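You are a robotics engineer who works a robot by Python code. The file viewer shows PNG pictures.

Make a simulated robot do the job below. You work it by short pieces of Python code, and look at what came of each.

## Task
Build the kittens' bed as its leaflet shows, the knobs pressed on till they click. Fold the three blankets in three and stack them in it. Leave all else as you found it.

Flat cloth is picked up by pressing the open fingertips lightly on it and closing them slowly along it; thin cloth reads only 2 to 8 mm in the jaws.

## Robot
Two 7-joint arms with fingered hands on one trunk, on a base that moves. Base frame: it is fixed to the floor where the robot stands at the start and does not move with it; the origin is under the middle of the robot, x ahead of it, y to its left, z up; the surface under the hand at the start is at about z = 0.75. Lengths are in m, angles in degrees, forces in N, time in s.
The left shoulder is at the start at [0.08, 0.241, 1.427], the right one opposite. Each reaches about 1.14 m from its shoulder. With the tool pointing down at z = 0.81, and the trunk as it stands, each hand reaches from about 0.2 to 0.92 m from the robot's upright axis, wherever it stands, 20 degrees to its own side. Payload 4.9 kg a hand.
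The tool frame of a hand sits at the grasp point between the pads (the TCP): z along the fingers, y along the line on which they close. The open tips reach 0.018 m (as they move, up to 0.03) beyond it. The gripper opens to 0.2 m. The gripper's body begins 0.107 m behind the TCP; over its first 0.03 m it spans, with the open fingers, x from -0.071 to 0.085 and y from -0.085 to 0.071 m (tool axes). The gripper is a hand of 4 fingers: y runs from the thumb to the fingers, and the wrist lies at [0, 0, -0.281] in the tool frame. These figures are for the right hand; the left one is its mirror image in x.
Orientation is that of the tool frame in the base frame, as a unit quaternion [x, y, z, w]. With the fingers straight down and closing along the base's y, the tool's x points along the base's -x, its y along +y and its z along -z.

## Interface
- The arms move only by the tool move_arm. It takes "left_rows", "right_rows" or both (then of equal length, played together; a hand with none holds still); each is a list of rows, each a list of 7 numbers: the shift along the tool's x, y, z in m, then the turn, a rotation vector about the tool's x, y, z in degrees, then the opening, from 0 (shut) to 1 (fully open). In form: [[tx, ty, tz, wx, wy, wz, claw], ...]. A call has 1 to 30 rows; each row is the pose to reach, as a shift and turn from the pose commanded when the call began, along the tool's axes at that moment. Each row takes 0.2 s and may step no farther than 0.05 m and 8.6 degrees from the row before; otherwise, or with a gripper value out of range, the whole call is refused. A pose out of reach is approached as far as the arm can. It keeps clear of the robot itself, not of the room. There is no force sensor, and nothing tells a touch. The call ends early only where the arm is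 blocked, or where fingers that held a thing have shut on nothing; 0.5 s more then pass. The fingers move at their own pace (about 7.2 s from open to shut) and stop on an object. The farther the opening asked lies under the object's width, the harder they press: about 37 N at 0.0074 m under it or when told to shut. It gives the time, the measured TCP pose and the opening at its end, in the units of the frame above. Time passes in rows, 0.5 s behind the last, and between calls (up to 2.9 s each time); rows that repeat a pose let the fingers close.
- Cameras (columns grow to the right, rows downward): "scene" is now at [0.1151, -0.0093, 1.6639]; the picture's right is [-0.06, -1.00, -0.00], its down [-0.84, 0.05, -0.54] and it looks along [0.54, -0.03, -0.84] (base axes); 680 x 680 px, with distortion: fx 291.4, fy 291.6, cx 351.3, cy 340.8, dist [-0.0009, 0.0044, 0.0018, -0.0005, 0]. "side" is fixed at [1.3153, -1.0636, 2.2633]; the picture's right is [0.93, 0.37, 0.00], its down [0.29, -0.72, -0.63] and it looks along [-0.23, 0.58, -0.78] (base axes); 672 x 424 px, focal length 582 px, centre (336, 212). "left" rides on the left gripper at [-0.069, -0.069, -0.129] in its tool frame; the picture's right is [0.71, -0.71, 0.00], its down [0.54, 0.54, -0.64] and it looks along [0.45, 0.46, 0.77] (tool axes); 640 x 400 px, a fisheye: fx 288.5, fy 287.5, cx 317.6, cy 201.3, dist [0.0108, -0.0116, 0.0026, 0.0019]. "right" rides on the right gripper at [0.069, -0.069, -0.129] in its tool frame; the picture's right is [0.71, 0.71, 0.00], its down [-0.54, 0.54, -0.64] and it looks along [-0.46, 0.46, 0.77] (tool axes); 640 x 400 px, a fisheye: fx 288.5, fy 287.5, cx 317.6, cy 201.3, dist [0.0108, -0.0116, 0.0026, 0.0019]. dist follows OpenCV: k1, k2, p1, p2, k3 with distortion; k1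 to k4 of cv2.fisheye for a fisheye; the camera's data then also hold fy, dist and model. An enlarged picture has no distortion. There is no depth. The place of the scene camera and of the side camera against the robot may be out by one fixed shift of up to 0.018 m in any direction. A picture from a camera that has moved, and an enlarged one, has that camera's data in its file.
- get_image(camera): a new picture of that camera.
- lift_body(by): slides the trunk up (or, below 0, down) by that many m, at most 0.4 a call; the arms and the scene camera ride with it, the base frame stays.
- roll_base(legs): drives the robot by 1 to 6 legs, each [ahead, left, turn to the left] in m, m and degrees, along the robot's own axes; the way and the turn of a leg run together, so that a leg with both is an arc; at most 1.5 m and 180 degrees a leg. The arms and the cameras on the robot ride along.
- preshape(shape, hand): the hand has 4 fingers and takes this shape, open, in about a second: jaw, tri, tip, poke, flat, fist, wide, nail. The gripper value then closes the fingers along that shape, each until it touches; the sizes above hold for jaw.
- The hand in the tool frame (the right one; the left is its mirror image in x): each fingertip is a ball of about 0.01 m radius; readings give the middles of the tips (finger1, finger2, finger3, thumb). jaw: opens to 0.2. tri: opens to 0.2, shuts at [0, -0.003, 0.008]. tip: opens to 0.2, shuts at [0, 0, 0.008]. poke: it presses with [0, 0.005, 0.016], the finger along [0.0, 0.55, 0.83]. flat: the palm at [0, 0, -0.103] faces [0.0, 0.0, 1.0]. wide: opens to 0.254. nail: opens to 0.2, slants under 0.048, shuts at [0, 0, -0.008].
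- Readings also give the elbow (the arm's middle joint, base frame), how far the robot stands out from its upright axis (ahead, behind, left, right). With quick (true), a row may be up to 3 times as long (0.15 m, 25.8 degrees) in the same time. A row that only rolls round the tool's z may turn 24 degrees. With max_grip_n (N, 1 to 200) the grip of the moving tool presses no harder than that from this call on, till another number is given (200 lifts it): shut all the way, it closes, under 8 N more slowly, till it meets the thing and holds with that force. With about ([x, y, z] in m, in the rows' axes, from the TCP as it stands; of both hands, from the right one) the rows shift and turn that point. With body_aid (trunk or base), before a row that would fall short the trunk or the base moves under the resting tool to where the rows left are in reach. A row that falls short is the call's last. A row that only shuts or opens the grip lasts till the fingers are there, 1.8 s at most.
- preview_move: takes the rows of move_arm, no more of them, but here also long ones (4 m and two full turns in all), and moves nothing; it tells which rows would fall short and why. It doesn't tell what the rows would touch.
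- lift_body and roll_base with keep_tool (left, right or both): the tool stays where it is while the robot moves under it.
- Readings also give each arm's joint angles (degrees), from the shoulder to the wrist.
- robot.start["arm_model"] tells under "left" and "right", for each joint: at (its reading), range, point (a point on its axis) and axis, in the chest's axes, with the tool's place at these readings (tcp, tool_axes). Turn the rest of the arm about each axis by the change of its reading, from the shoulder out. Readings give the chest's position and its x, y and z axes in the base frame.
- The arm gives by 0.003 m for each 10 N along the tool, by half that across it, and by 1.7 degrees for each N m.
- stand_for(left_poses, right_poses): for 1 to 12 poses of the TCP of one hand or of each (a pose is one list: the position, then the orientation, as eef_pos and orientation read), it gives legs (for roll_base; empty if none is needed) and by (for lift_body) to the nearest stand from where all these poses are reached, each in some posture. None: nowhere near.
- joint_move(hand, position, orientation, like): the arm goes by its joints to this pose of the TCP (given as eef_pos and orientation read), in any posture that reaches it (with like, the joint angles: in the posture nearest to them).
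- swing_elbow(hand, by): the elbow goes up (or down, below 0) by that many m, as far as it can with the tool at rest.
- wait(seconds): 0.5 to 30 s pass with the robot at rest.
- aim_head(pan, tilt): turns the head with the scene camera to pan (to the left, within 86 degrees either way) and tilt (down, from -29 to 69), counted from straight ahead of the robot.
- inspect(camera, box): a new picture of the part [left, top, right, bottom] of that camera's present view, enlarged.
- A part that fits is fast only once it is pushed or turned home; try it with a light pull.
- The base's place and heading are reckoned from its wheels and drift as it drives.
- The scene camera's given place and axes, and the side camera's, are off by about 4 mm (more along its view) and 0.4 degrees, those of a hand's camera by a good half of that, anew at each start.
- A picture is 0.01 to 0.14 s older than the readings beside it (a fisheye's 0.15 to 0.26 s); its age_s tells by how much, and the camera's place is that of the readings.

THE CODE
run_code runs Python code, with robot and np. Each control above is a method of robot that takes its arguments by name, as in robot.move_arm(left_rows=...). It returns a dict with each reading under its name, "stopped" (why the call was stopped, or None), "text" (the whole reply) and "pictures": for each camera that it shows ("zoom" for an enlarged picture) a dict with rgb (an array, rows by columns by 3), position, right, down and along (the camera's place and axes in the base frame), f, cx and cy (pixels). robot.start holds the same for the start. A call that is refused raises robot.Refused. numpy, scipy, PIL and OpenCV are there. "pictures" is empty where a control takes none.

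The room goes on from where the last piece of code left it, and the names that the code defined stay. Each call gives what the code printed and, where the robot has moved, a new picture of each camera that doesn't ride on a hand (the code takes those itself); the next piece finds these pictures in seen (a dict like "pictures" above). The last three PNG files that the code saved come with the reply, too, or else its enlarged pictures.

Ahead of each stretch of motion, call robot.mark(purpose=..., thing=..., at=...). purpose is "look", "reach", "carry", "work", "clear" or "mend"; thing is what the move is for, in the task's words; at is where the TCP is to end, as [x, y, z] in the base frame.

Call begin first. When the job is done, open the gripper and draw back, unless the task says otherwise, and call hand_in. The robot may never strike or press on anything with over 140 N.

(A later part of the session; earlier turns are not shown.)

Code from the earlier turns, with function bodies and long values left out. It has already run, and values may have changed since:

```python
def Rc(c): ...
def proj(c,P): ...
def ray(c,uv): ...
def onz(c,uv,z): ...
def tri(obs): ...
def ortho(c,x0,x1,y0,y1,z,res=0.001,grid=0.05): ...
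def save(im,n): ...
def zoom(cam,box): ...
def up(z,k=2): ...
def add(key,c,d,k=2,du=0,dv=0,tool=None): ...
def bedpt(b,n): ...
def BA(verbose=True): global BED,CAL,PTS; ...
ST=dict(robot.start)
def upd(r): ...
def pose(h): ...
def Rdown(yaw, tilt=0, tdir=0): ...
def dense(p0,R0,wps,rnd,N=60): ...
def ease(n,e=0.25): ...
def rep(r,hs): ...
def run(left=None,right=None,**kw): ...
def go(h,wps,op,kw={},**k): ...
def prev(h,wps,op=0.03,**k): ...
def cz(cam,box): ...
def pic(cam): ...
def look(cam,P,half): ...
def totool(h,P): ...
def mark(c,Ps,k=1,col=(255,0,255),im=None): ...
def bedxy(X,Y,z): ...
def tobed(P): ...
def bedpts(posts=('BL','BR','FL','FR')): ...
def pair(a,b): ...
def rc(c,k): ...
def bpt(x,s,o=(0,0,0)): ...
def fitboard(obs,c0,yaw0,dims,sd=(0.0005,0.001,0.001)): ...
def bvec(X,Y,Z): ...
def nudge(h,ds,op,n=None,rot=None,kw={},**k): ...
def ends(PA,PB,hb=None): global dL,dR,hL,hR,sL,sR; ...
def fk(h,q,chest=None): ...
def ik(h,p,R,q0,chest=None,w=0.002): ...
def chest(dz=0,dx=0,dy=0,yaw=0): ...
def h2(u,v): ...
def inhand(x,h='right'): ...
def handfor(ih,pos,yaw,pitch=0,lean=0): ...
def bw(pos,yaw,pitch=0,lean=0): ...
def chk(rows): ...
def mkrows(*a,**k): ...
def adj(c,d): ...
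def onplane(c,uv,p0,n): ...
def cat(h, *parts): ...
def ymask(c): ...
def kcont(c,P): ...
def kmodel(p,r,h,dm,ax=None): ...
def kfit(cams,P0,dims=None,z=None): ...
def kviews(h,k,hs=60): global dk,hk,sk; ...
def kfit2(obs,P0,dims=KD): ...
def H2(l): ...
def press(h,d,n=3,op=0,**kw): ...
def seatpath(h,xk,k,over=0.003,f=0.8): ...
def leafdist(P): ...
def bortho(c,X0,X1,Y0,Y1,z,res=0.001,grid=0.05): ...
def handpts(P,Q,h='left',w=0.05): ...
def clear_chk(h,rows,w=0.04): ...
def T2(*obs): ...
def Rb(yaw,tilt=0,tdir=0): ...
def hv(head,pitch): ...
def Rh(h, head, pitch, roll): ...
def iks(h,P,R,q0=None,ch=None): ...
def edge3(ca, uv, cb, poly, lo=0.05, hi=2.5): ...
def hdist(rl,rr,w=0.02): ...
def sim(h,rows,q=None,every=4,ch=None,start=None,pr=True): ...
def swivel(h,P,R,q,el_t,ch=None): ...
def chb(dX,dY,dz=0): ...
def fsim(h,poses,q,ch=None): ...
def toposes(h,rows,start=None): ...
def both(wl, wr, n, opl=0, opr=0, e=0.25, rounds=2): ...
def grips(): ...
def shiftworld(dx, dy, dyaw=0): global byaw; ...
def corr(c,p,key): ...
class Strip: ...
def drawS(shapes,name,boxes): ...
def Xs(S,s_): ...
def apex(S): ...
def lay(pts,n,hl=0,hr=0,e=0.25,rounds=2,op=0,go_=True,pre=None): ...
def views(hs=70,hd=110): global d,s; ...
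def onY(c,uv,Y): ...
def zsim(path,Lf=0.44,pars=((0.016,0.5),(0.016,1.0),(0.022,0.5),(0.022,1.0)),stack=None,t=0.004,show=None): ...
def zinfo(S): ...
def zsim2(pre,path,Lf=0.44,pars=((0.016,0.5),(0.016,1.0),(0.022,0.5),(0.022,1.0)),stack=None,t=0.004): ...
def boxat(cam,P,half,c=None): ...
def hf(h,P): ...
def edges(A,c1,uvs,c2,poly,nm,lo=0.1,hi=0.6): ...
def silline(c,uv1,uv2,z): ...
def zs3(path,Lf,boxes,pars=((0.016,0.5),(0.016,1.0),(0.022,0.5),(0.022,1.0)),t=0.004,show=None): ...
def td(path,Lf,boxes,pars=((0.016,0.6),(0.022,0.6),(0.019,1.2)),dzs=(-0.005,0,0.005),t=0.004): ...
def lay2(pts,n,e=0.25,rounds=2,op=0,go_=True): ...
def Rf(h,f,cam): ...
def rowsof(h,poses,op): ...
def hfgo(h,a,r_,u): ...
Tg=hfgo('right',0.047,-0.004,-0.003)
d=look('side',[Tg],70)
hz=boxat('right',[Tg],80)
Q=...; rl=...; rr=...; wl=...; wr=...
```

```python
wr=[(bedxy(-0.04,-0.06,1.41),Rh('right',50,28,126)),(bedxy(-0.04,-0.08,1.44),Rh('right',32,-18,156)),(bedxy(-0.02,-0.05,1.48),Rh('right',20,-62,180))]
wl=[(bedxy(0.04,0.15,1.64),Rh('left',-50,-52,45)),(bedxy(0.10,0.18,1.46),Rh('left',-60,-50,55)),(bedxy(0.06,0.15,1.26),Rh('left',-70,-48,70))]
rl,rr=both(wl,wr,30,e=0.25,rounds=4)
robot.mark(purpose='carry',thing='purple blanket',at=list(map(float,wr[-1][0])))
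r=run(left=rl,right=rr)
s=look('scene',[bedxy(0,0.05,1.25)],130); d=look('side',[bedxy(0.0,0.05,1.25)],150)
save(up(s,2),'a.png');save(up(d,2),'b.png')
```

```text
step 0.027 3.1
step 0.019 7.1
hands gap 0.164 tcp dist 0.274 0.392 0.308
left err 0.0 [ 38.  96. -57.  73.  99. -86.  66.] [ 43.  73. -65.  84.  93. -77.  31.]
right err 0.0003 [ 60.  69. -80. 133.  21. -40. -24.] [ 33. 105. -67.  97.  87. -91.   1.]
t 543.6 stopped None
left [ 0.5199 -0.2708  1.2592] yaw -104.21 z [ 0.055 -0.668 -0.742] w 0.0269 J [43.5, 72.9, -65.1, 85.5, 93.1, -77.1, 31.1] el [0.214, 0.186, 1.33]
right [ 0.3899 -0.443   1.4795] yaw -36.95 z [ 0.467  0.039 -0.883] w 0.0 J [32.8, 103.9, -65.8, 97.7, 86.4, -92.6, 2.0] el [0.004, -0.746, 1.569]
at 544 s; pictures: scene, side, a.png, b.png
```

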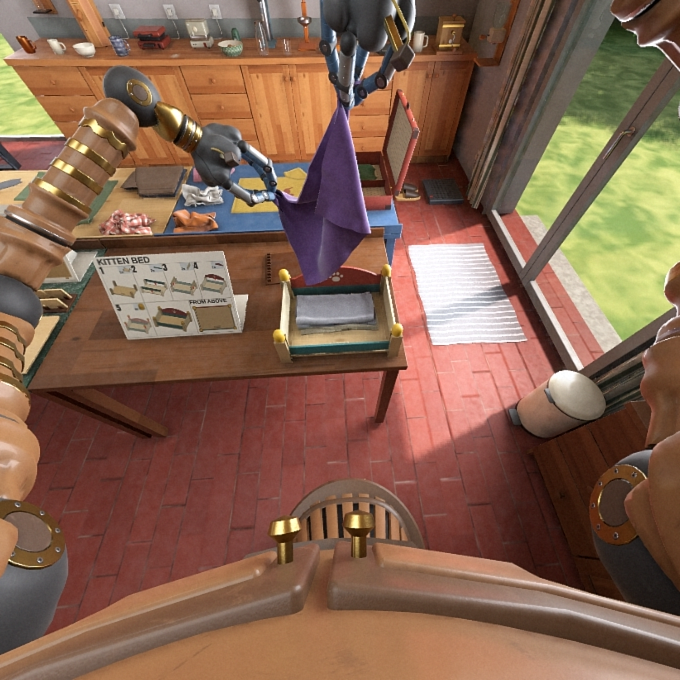

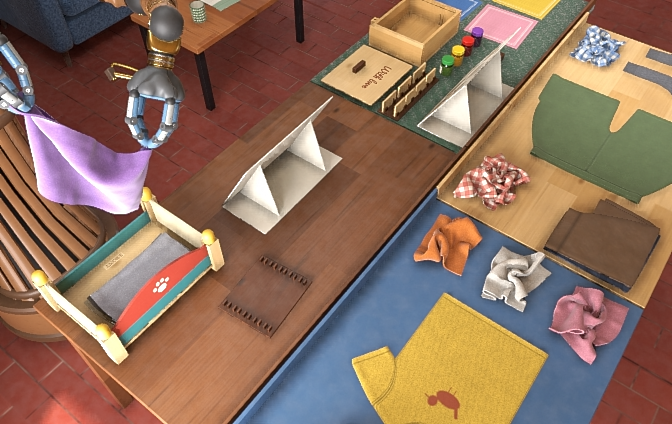

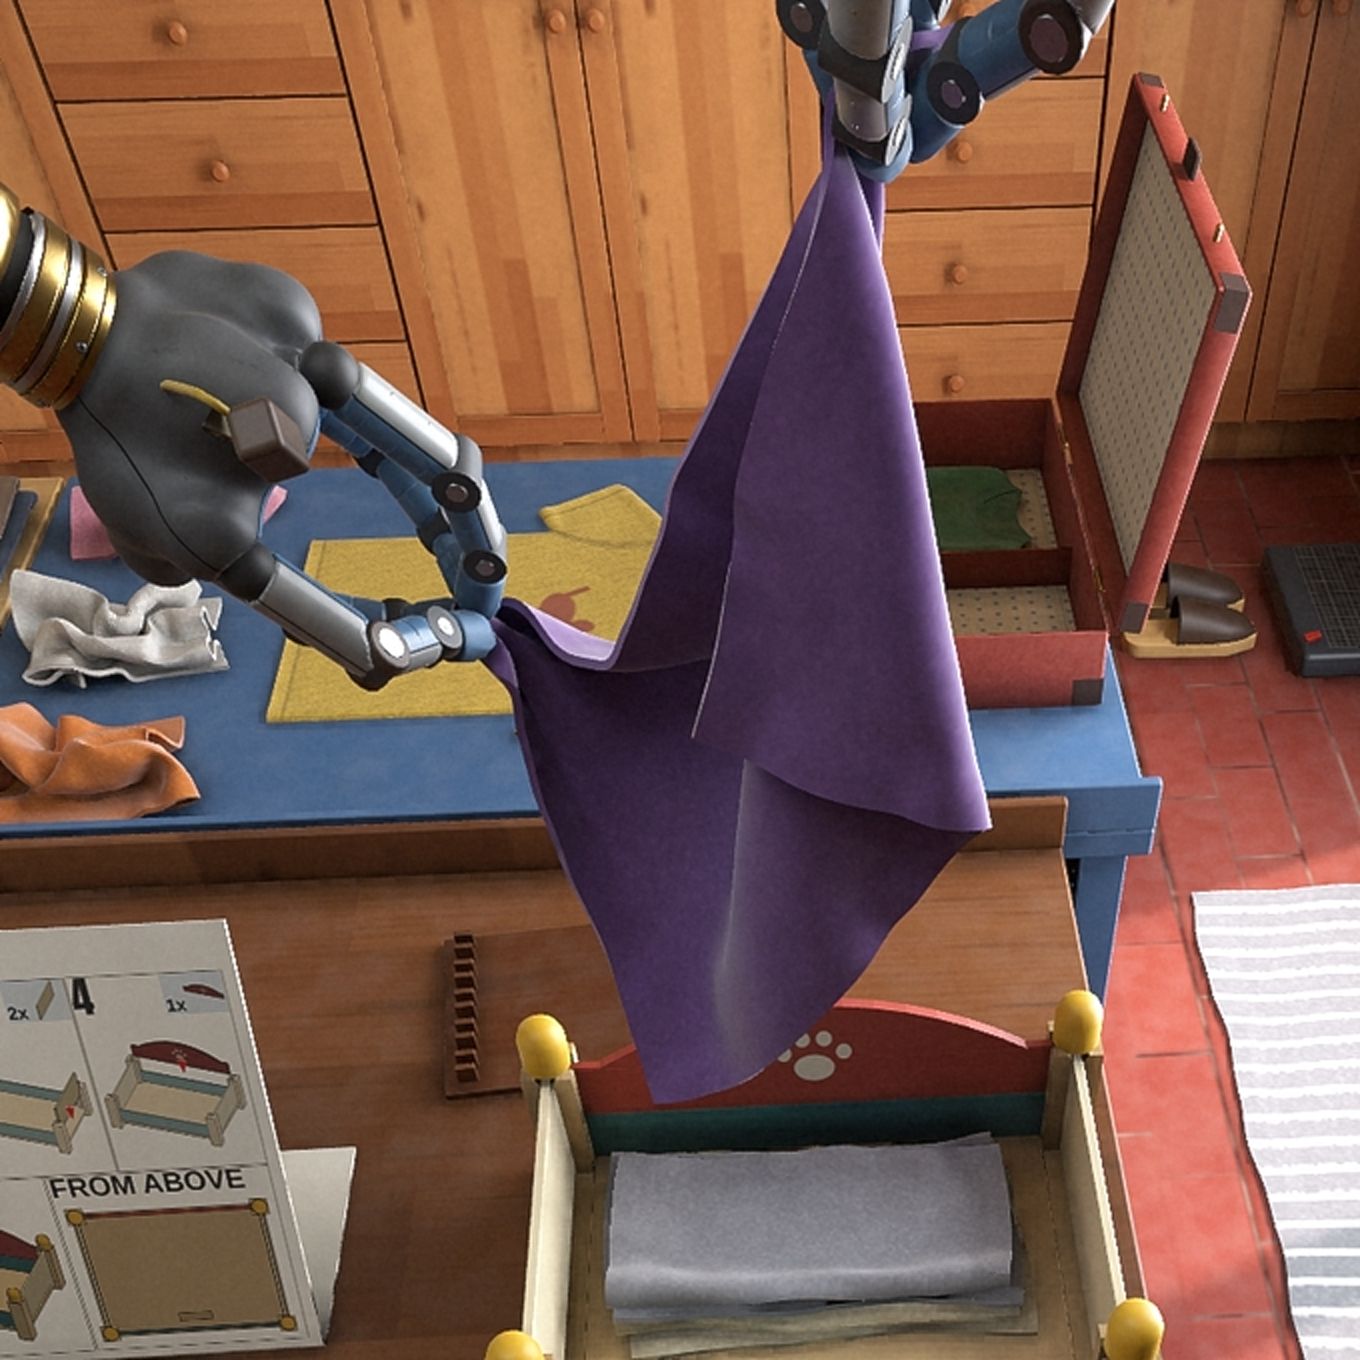

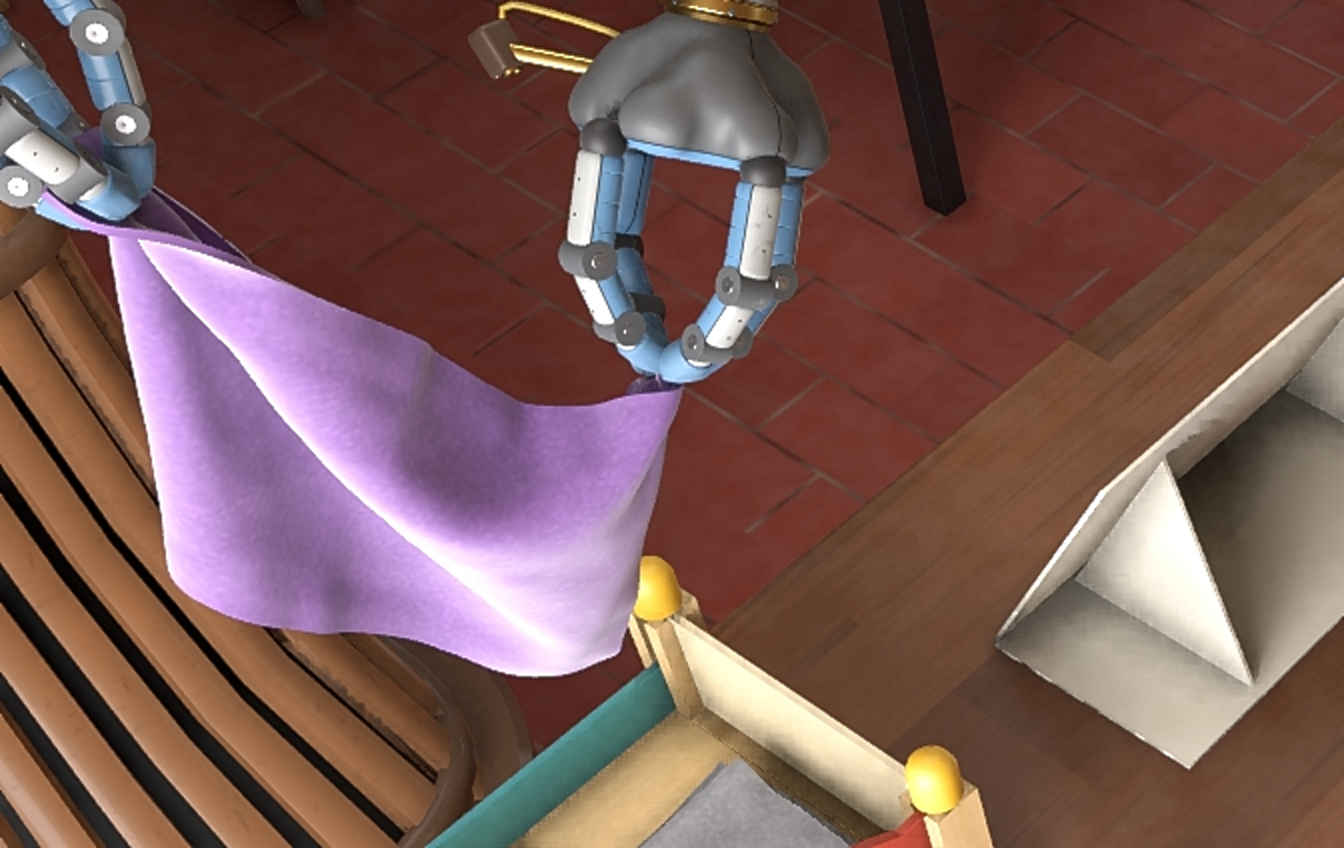

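```python
print(tobed(onz(s,h2(693,737),1.22)))
P1=(bedxy(0.055,0.125,1.20),Rh('left',-75,-55,75));P2=(bedxy(-0.02,0.21,1.30),Rh('left',-88,-30,90))
a=mkrows('left',[P1],lambda t:0.0 if t<0.3 else 0.06,n=6,e=0.4)
a+=[a[-1]]*2
b=mkrows('left',[(bedxy(0.045,0.175,1.25),Rh('left',-78,-50,78)),P2],0.05,n=10,e=0.35,start=P1)
rl=cat('left',(a,None),(b,P1));chk(rl);clear_chk('left',rl)
robot.mark(purpose='clear',thing='purple blanket',at=list(map(float,P2[0])))
r=run(left=rl)
s=look('scene',[bedxy(0,0.0,1.25)],130); d=look('side',[bedxy(0.0,0.0,1.25)],150);hl=pic('left')
save(up(s,2),'a.png');save(up(d,2),'b.png');save(up(hl,2),'c.png')
```

```text
[[0.00211528 0.04646497 1.22      ]]
step 0.029 6.4
leaf: hand 0.26 forearm 0.443 ik 0.0 [ 50.  65. -56.  84. 111. -88. -12.]
t 548.6 stopped None
left [ 0.4589 -0.1918  1.3004] yaw -130.10 z [-0.202 -0.841 -0.502] w 0.051 J [49.8, 64.2, -55.2, 84.3, 111.3, -88.8, -11.5] el [0.174, 0.22, 1.272]
at 549 s; pictures: scene, side, a.png, b.png, c.png
```

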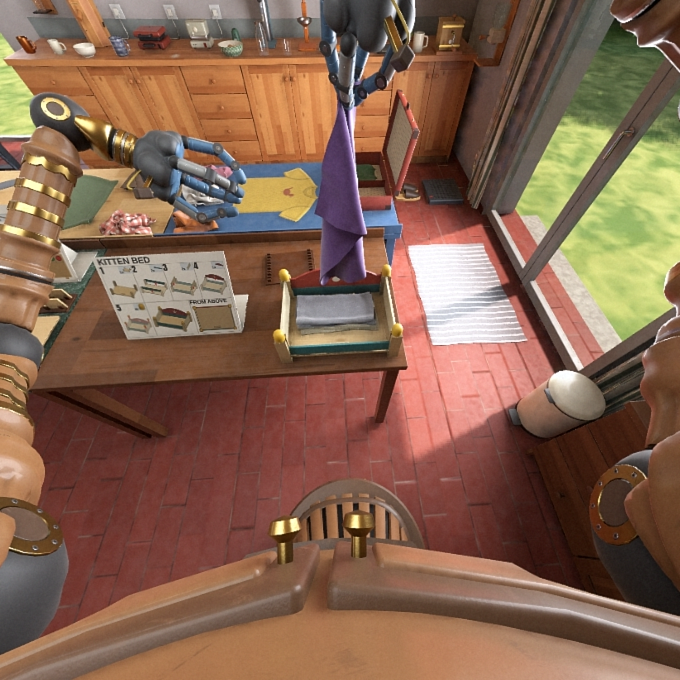

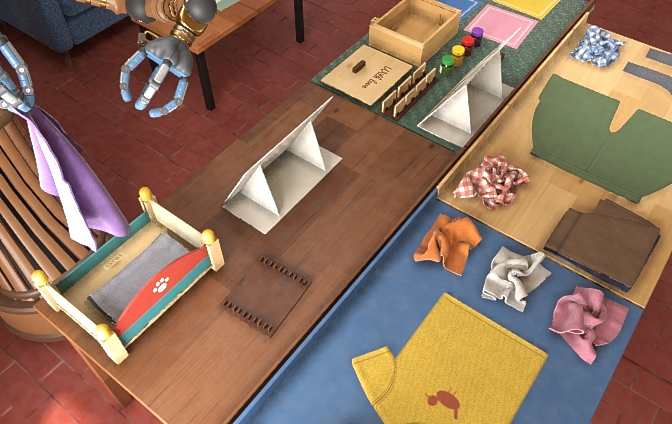

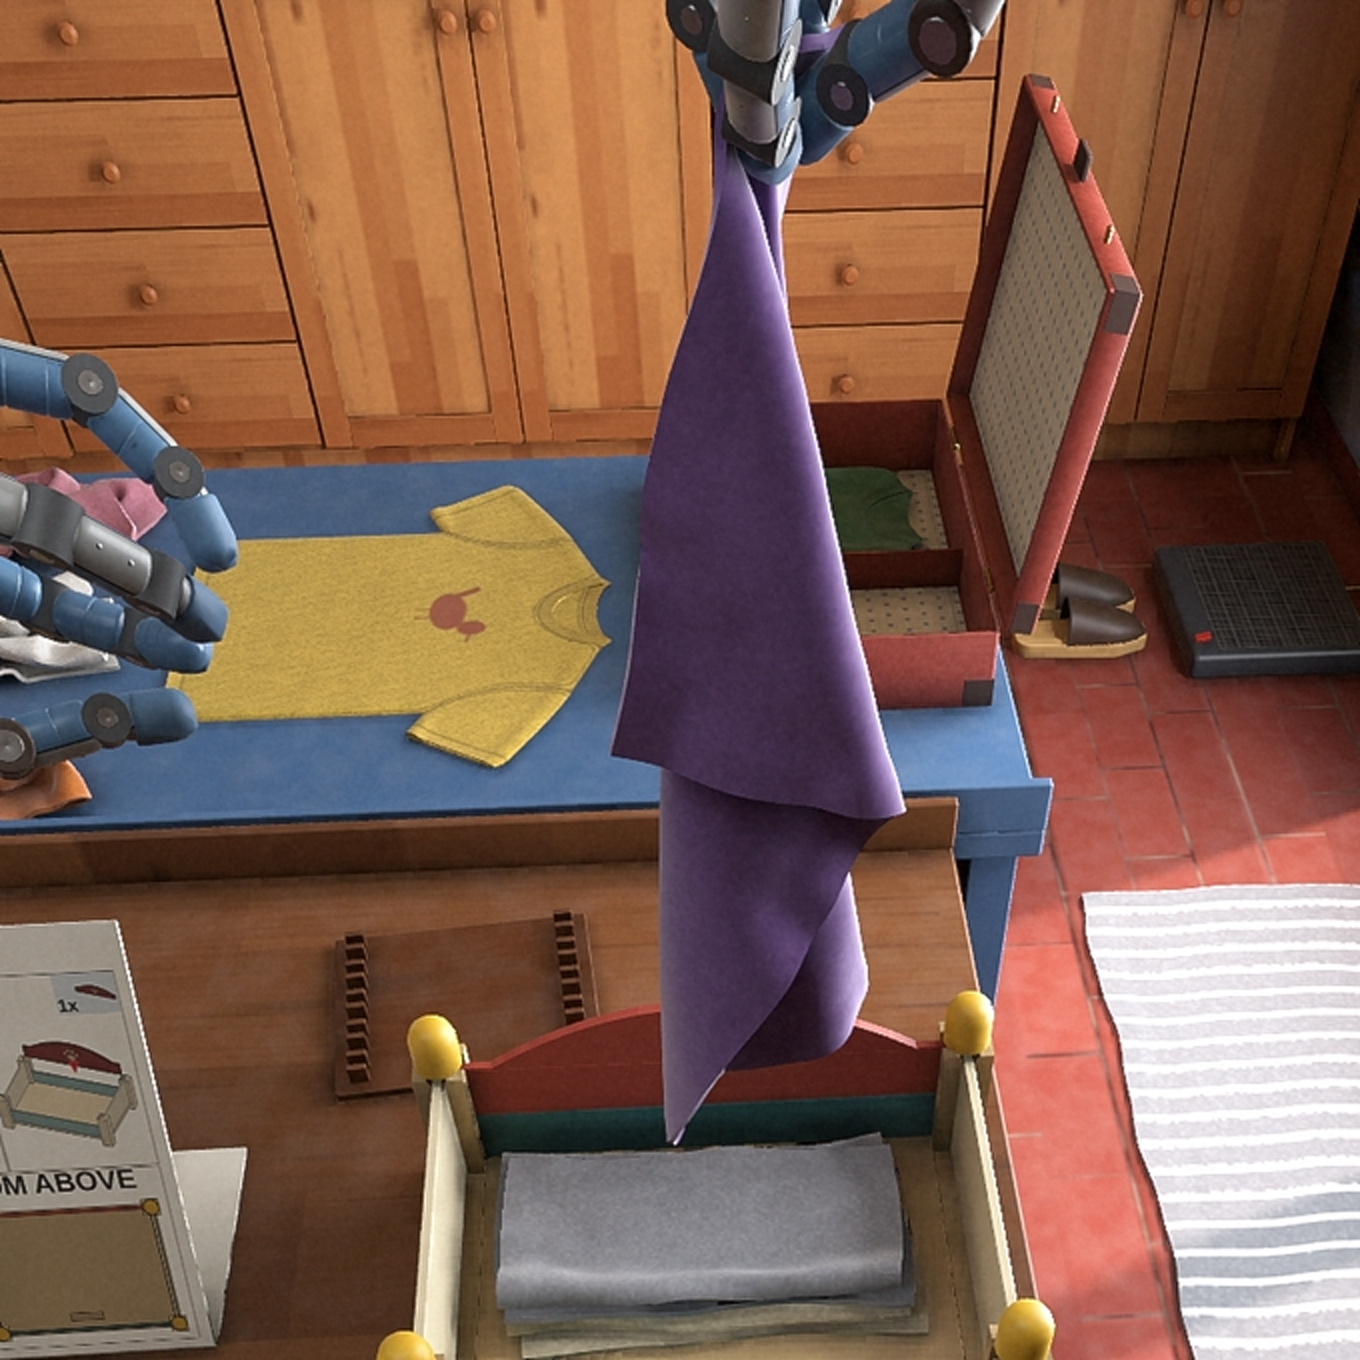

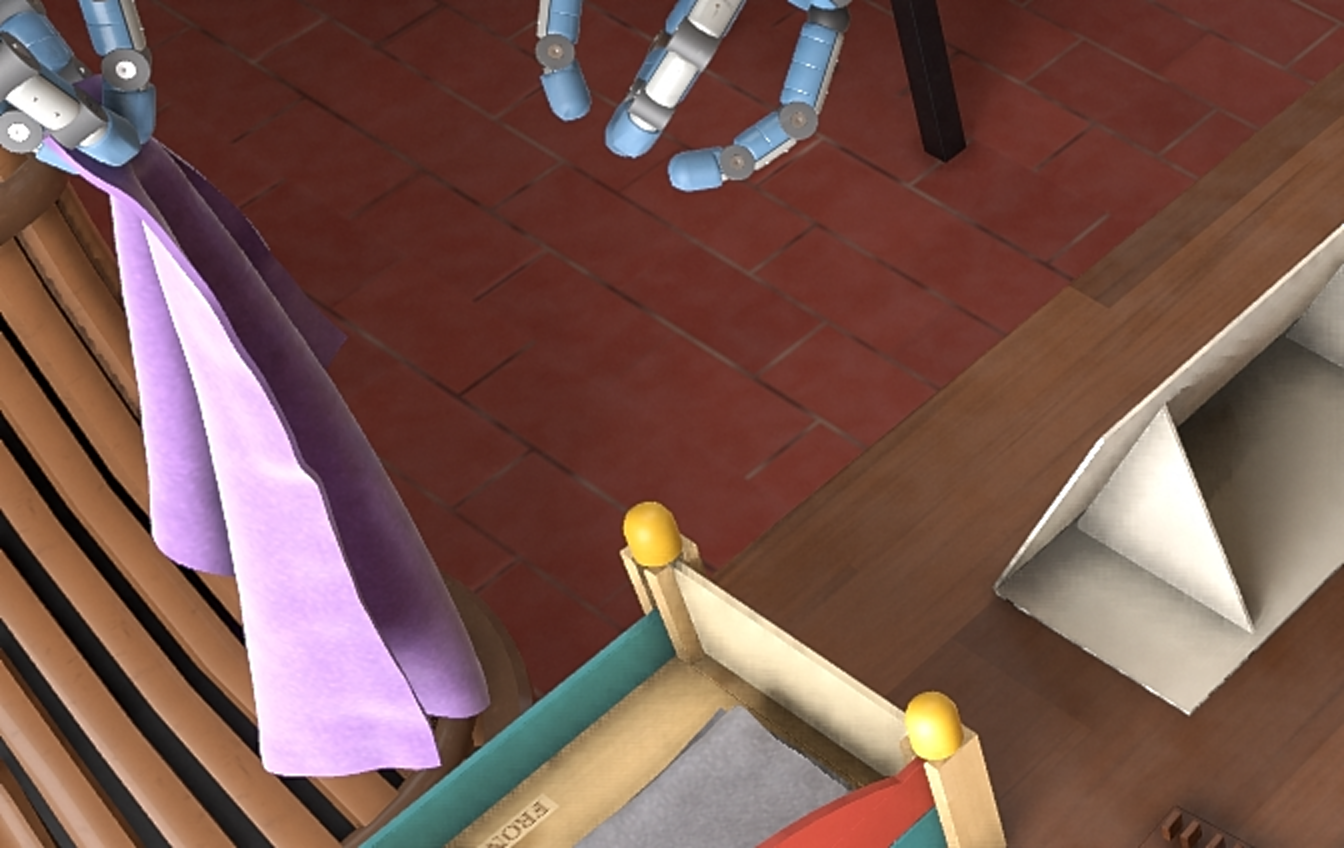

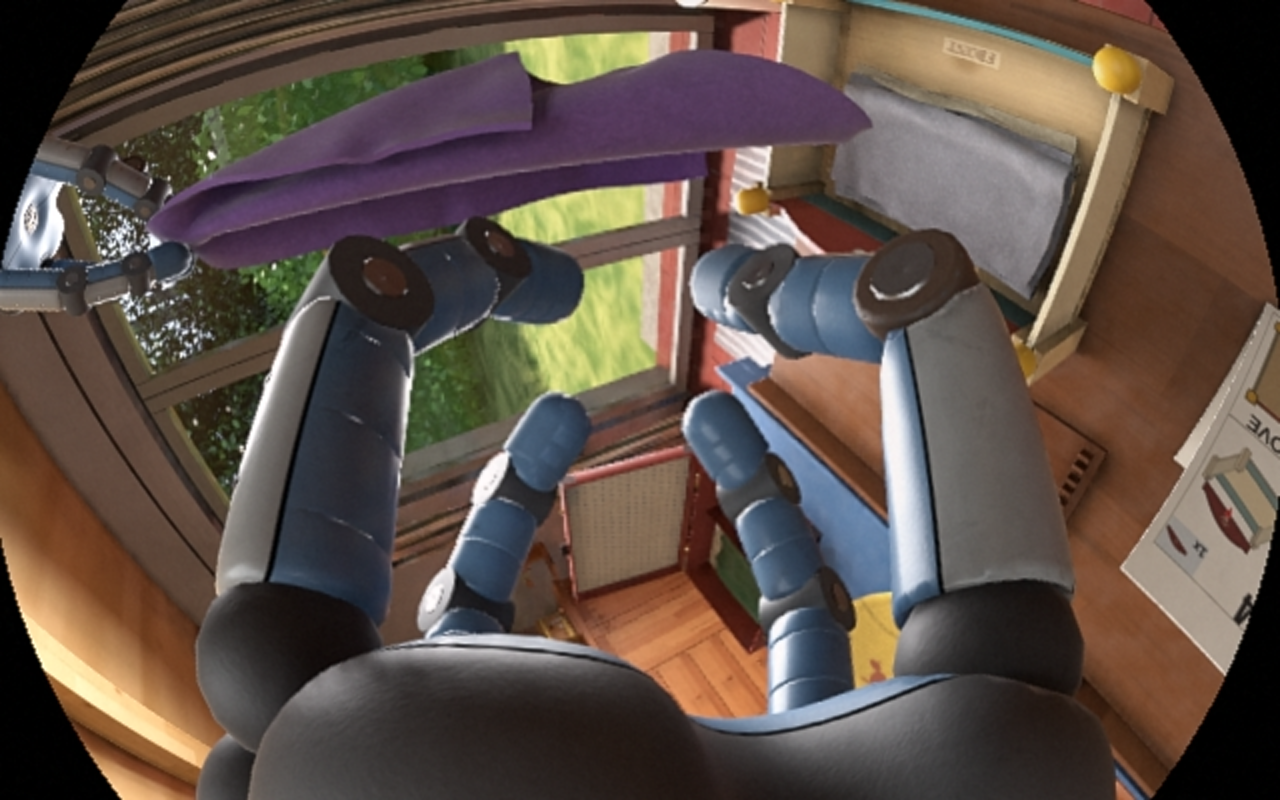

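```python
C0=T2((s,(612,754)),(d,(346,341)))
s=look('scene',[C0+bvec(0,-0.03,0.02)],65); d=look('side',[C0+bvec(0,-0.02,0.02)],80);hz=boxat('left',[C0+bvec(0,-0.03,0.0)],85)
save(up(s,2),'a.png');save(up(d,2),'b.png');save(up(hz,2),'c.png')
```

```text
[[-0.0607  0.0288  1.2541]] [array([2., 0.]), array([ 1., -2.])]
at 553 s; pictures: a.png, b.png, c.png
```

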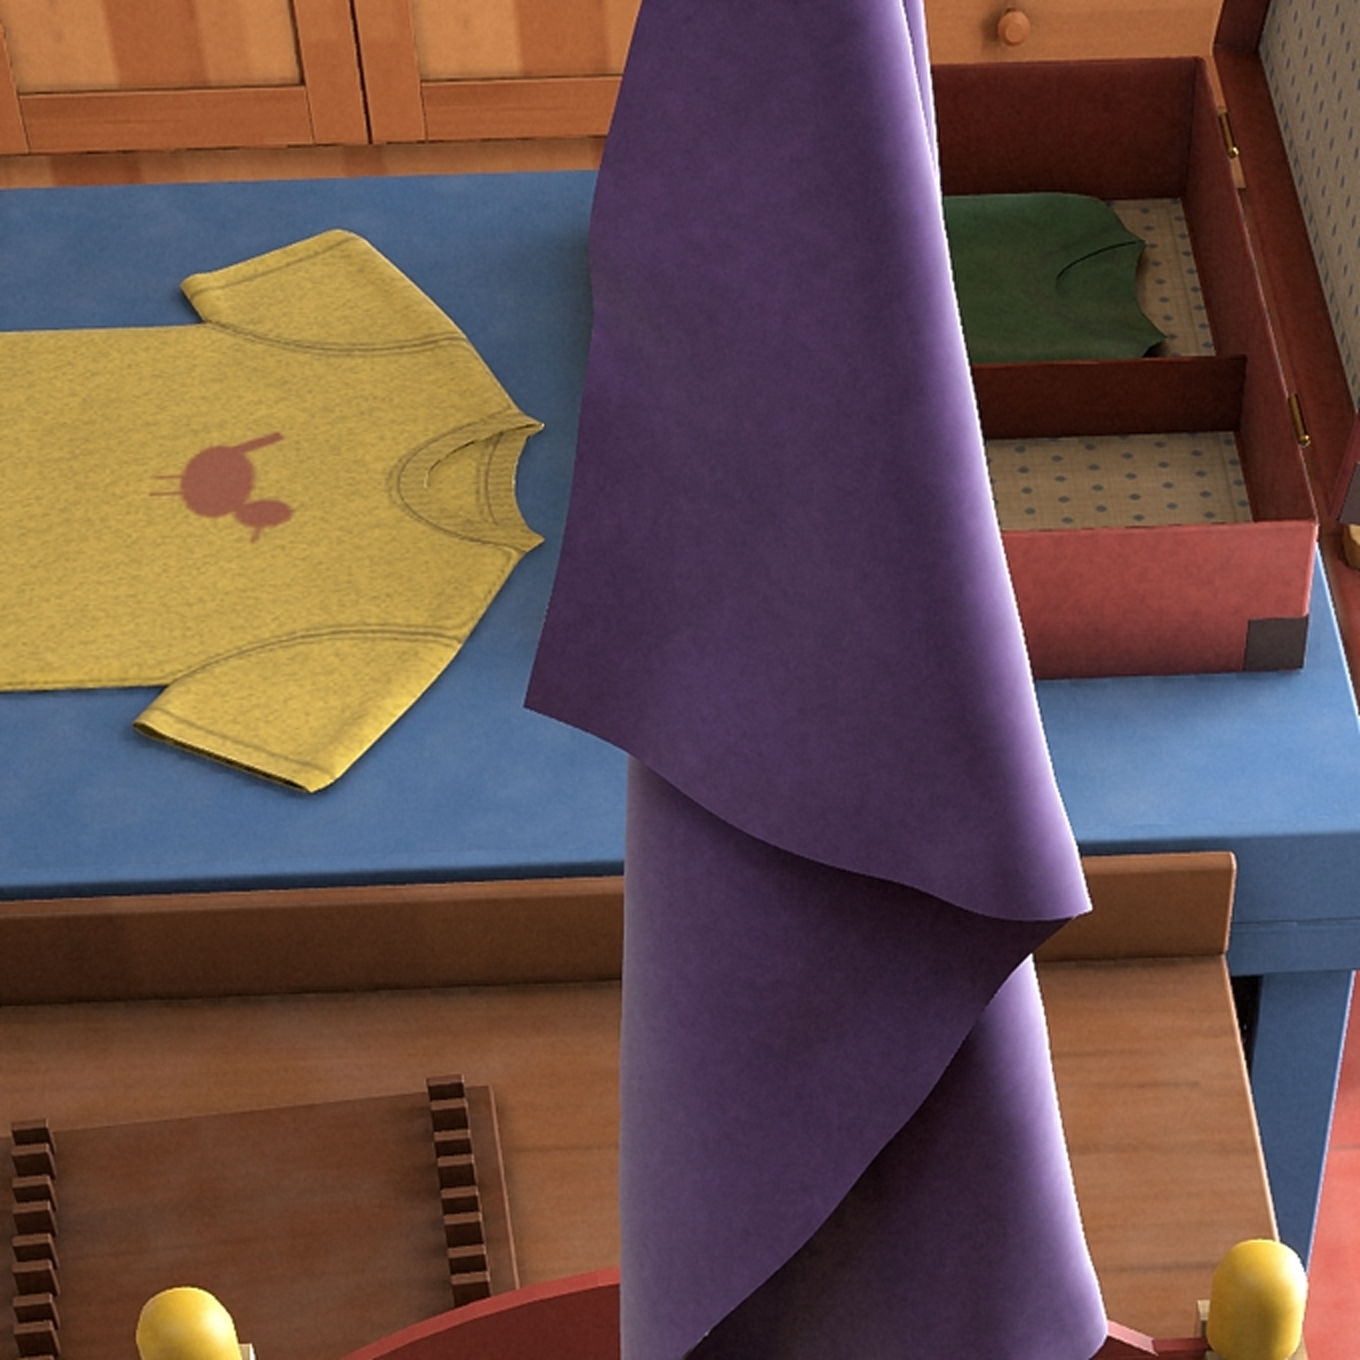

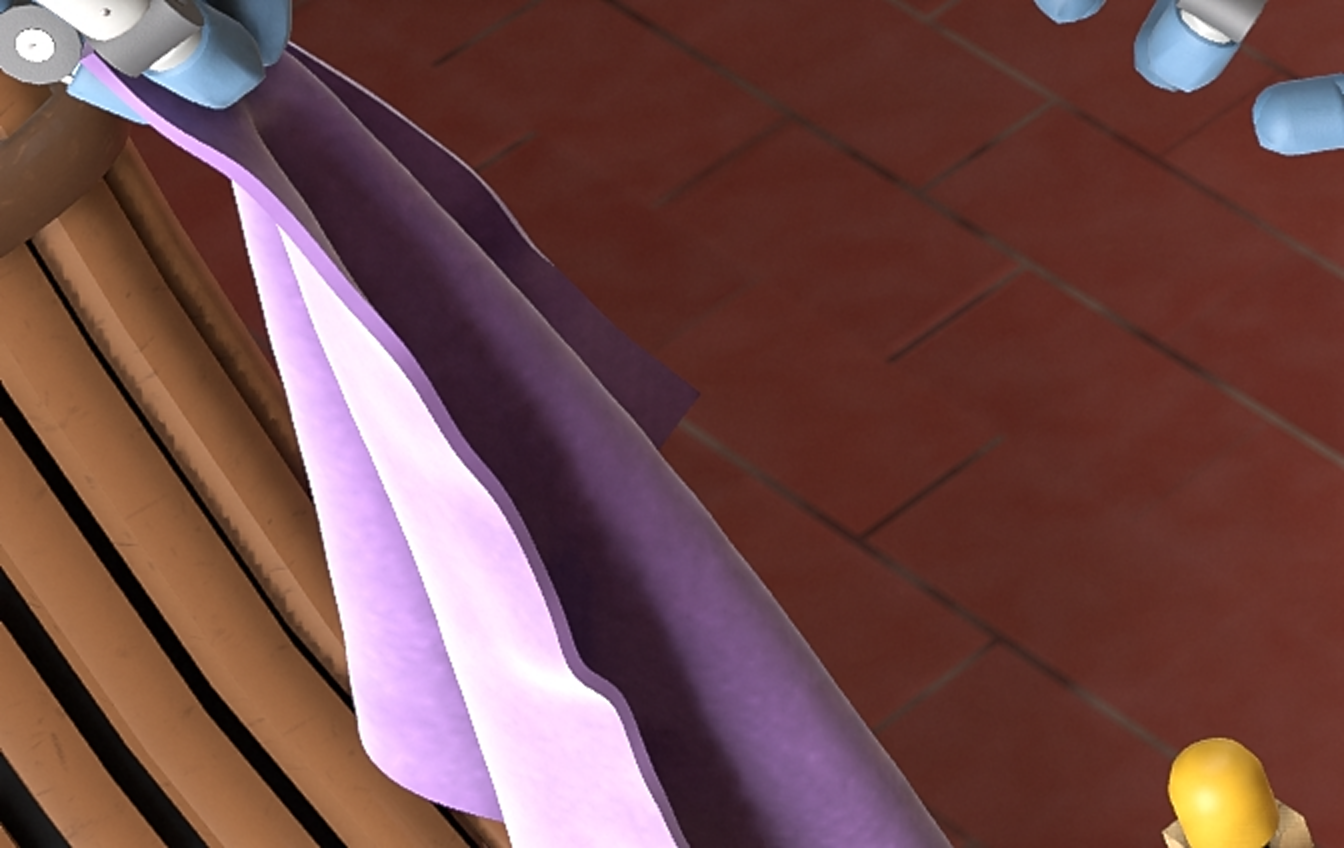

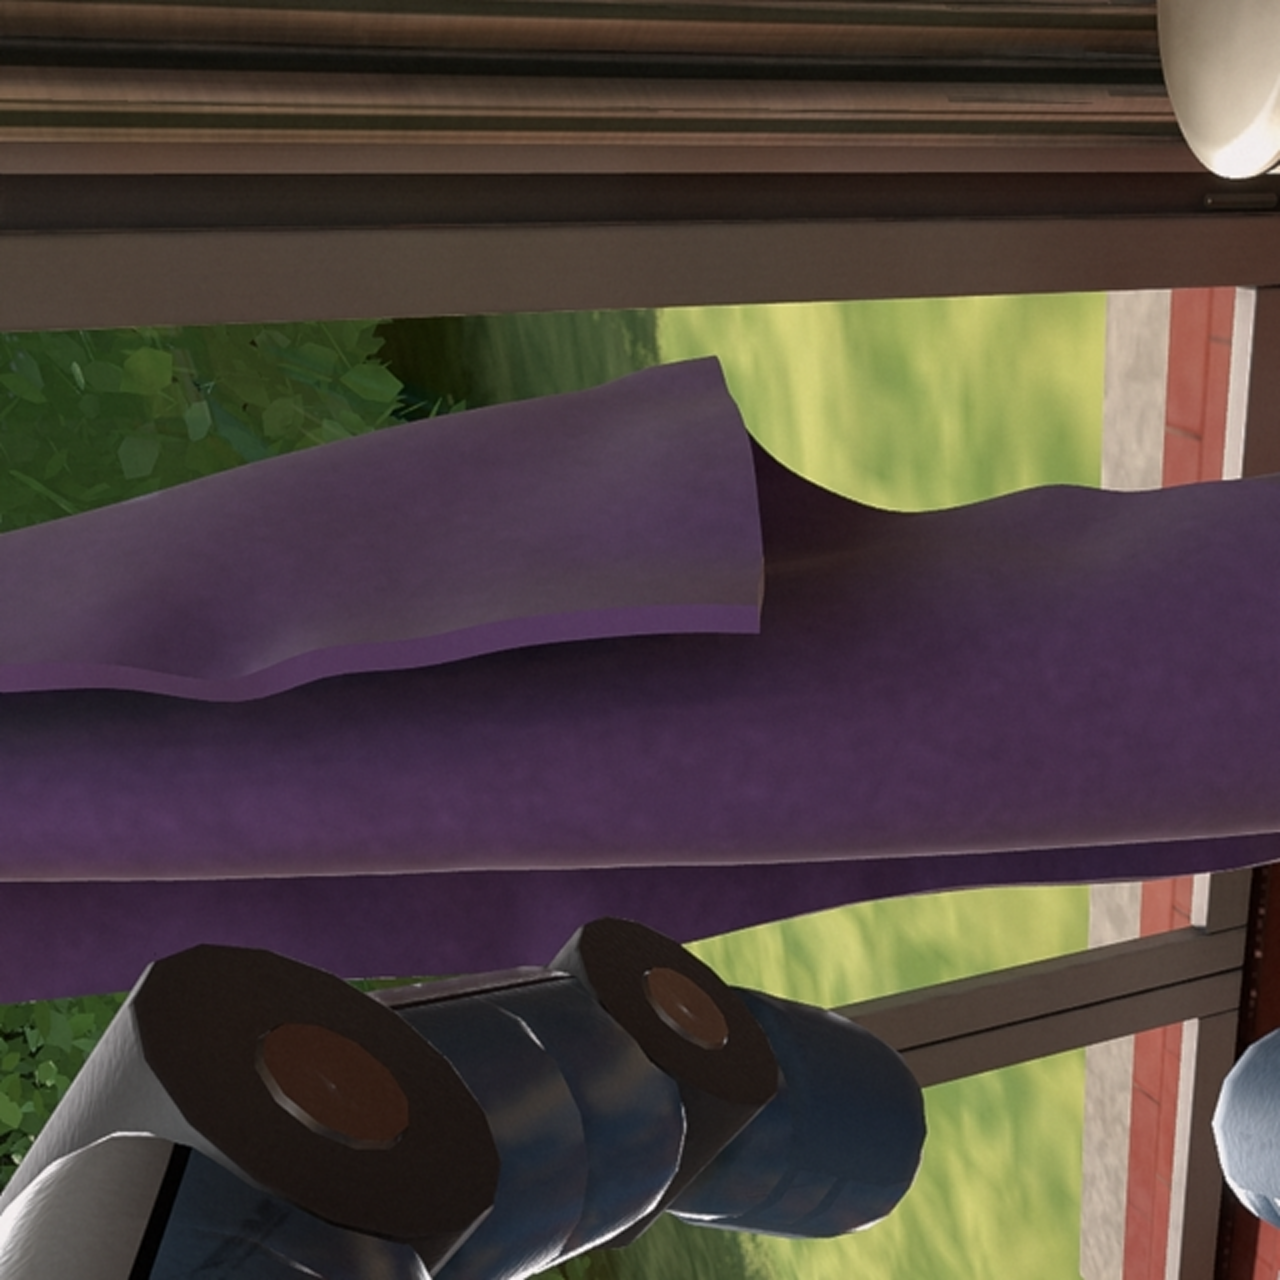

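```python
Ca=T2((s,(526,707)),(d,(699,393)),(hz,(759,619)));Cb=T2((s,(526,707)),(hz,(759,619)));Cc=T2((d,(699,393)),(hz,(759,619)))
print('rim');Rm_=edges(Ca,s,[(545,620),(565,540),(580,430),(593,300),(597,190)],hz,[(759,619),(650,618),(520,630),(420,652),(310,665),(235,688),(100,678),(0,678)],'rim',0.4,1.0)
print('long');Lg=edges(Ca,hz,[(764,565),(757,500),(747,430),(716,357)],s,[(526,707),(580,728),(630,754),(700,805),(770,843),(840,867),(910,885),(990,915),(1040,920),(1090,910)],'long',0.15,0.6)
# fold silhouettes at z
for z in(1.26,1.23):
    print(z,'scene',silline(s,(628,760),(622,1100),z),'side',silline(d,(520,290),(780,610),z),'hand',silline(hz,(200,878),(1000,848),z))
```

```text
[[-0.0504  0.0381  1.2634]] [array([-22.,  -6.]), array([-10.,  14.]), array([-6., -5.])]
[[-0.0484  0.0334  1.2607]] [array([-0., -1.]), array([-0., -1.])]
[[-0.051   0.0428  1.2645]] [array([1., 1.]), array([-3., -2.])]
rim
[-0.049  0.027  1.282] 1.6
   rim head -84.0 pitch 59.0 0.021
[-0.048  0.021  1.299] 1.5
   rim head -83.0 pitch 65.0 0.039
[-0.045  0.016  1.321] 1.4
   rim head -76.0 pitch 69.0 0.061
[-0.042  0.012  1.345] 1.5
   rim head -73.0 pitch 71.0 0.086
[-0.046  0.009  1.367] 1.1
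   rim head -80.0 pitch 74.0 0.108
long
[-0.052  0.012  1.251] 0.4
   long head -93.0 pitch -26.0 0.029
[-0.06   0.     1.247] 0.5
   long head -104.0 pitch -23.0 0.042
[-0.069 -0.015  1.241] 0.1
   long head -109.0 pitch -21.0 0.06
[-0.078 -0.032  1.24 ] 0.4
   long head -112.0 pitch -17.0 0.079
1.26 scene (array([0.02300337, 0.99973539]), np.float64(0.00965804306124153)) side (array([-0.21302115, -0.97704759]), np.float64(-0.01087996915207523)) hand (array([0.94461357, 0.3281847 ]), np.float64(0.0046574858157842625))
1.23 scene (array([0.02300337, 0.99973539]), np.float64(0.012272704196982162)) side (array([-0.21302115, -0.97704759]), np.float64(-0.016114152941390958)) hand (array([0.94461357, 0.3281847 ]), np.float64(0.008563192724089508))
at 553 s; pictures: none, as the robot has not moved
```

```python
s=look('scene',[C0+bvec(0,-0.03,0.02)],65); d=look('side',[C0+bvec(0,-0.02,0.02)],80);hz=boxat('left',[C0+bvec(0,-0.03,0.0)],85)
save(up(s,2),'a.png');save(up(d,2),'b.png');save(up(hz,2),'c.png')
```

```text
at 557 s; pictures: a.png, b.png, c.png
```

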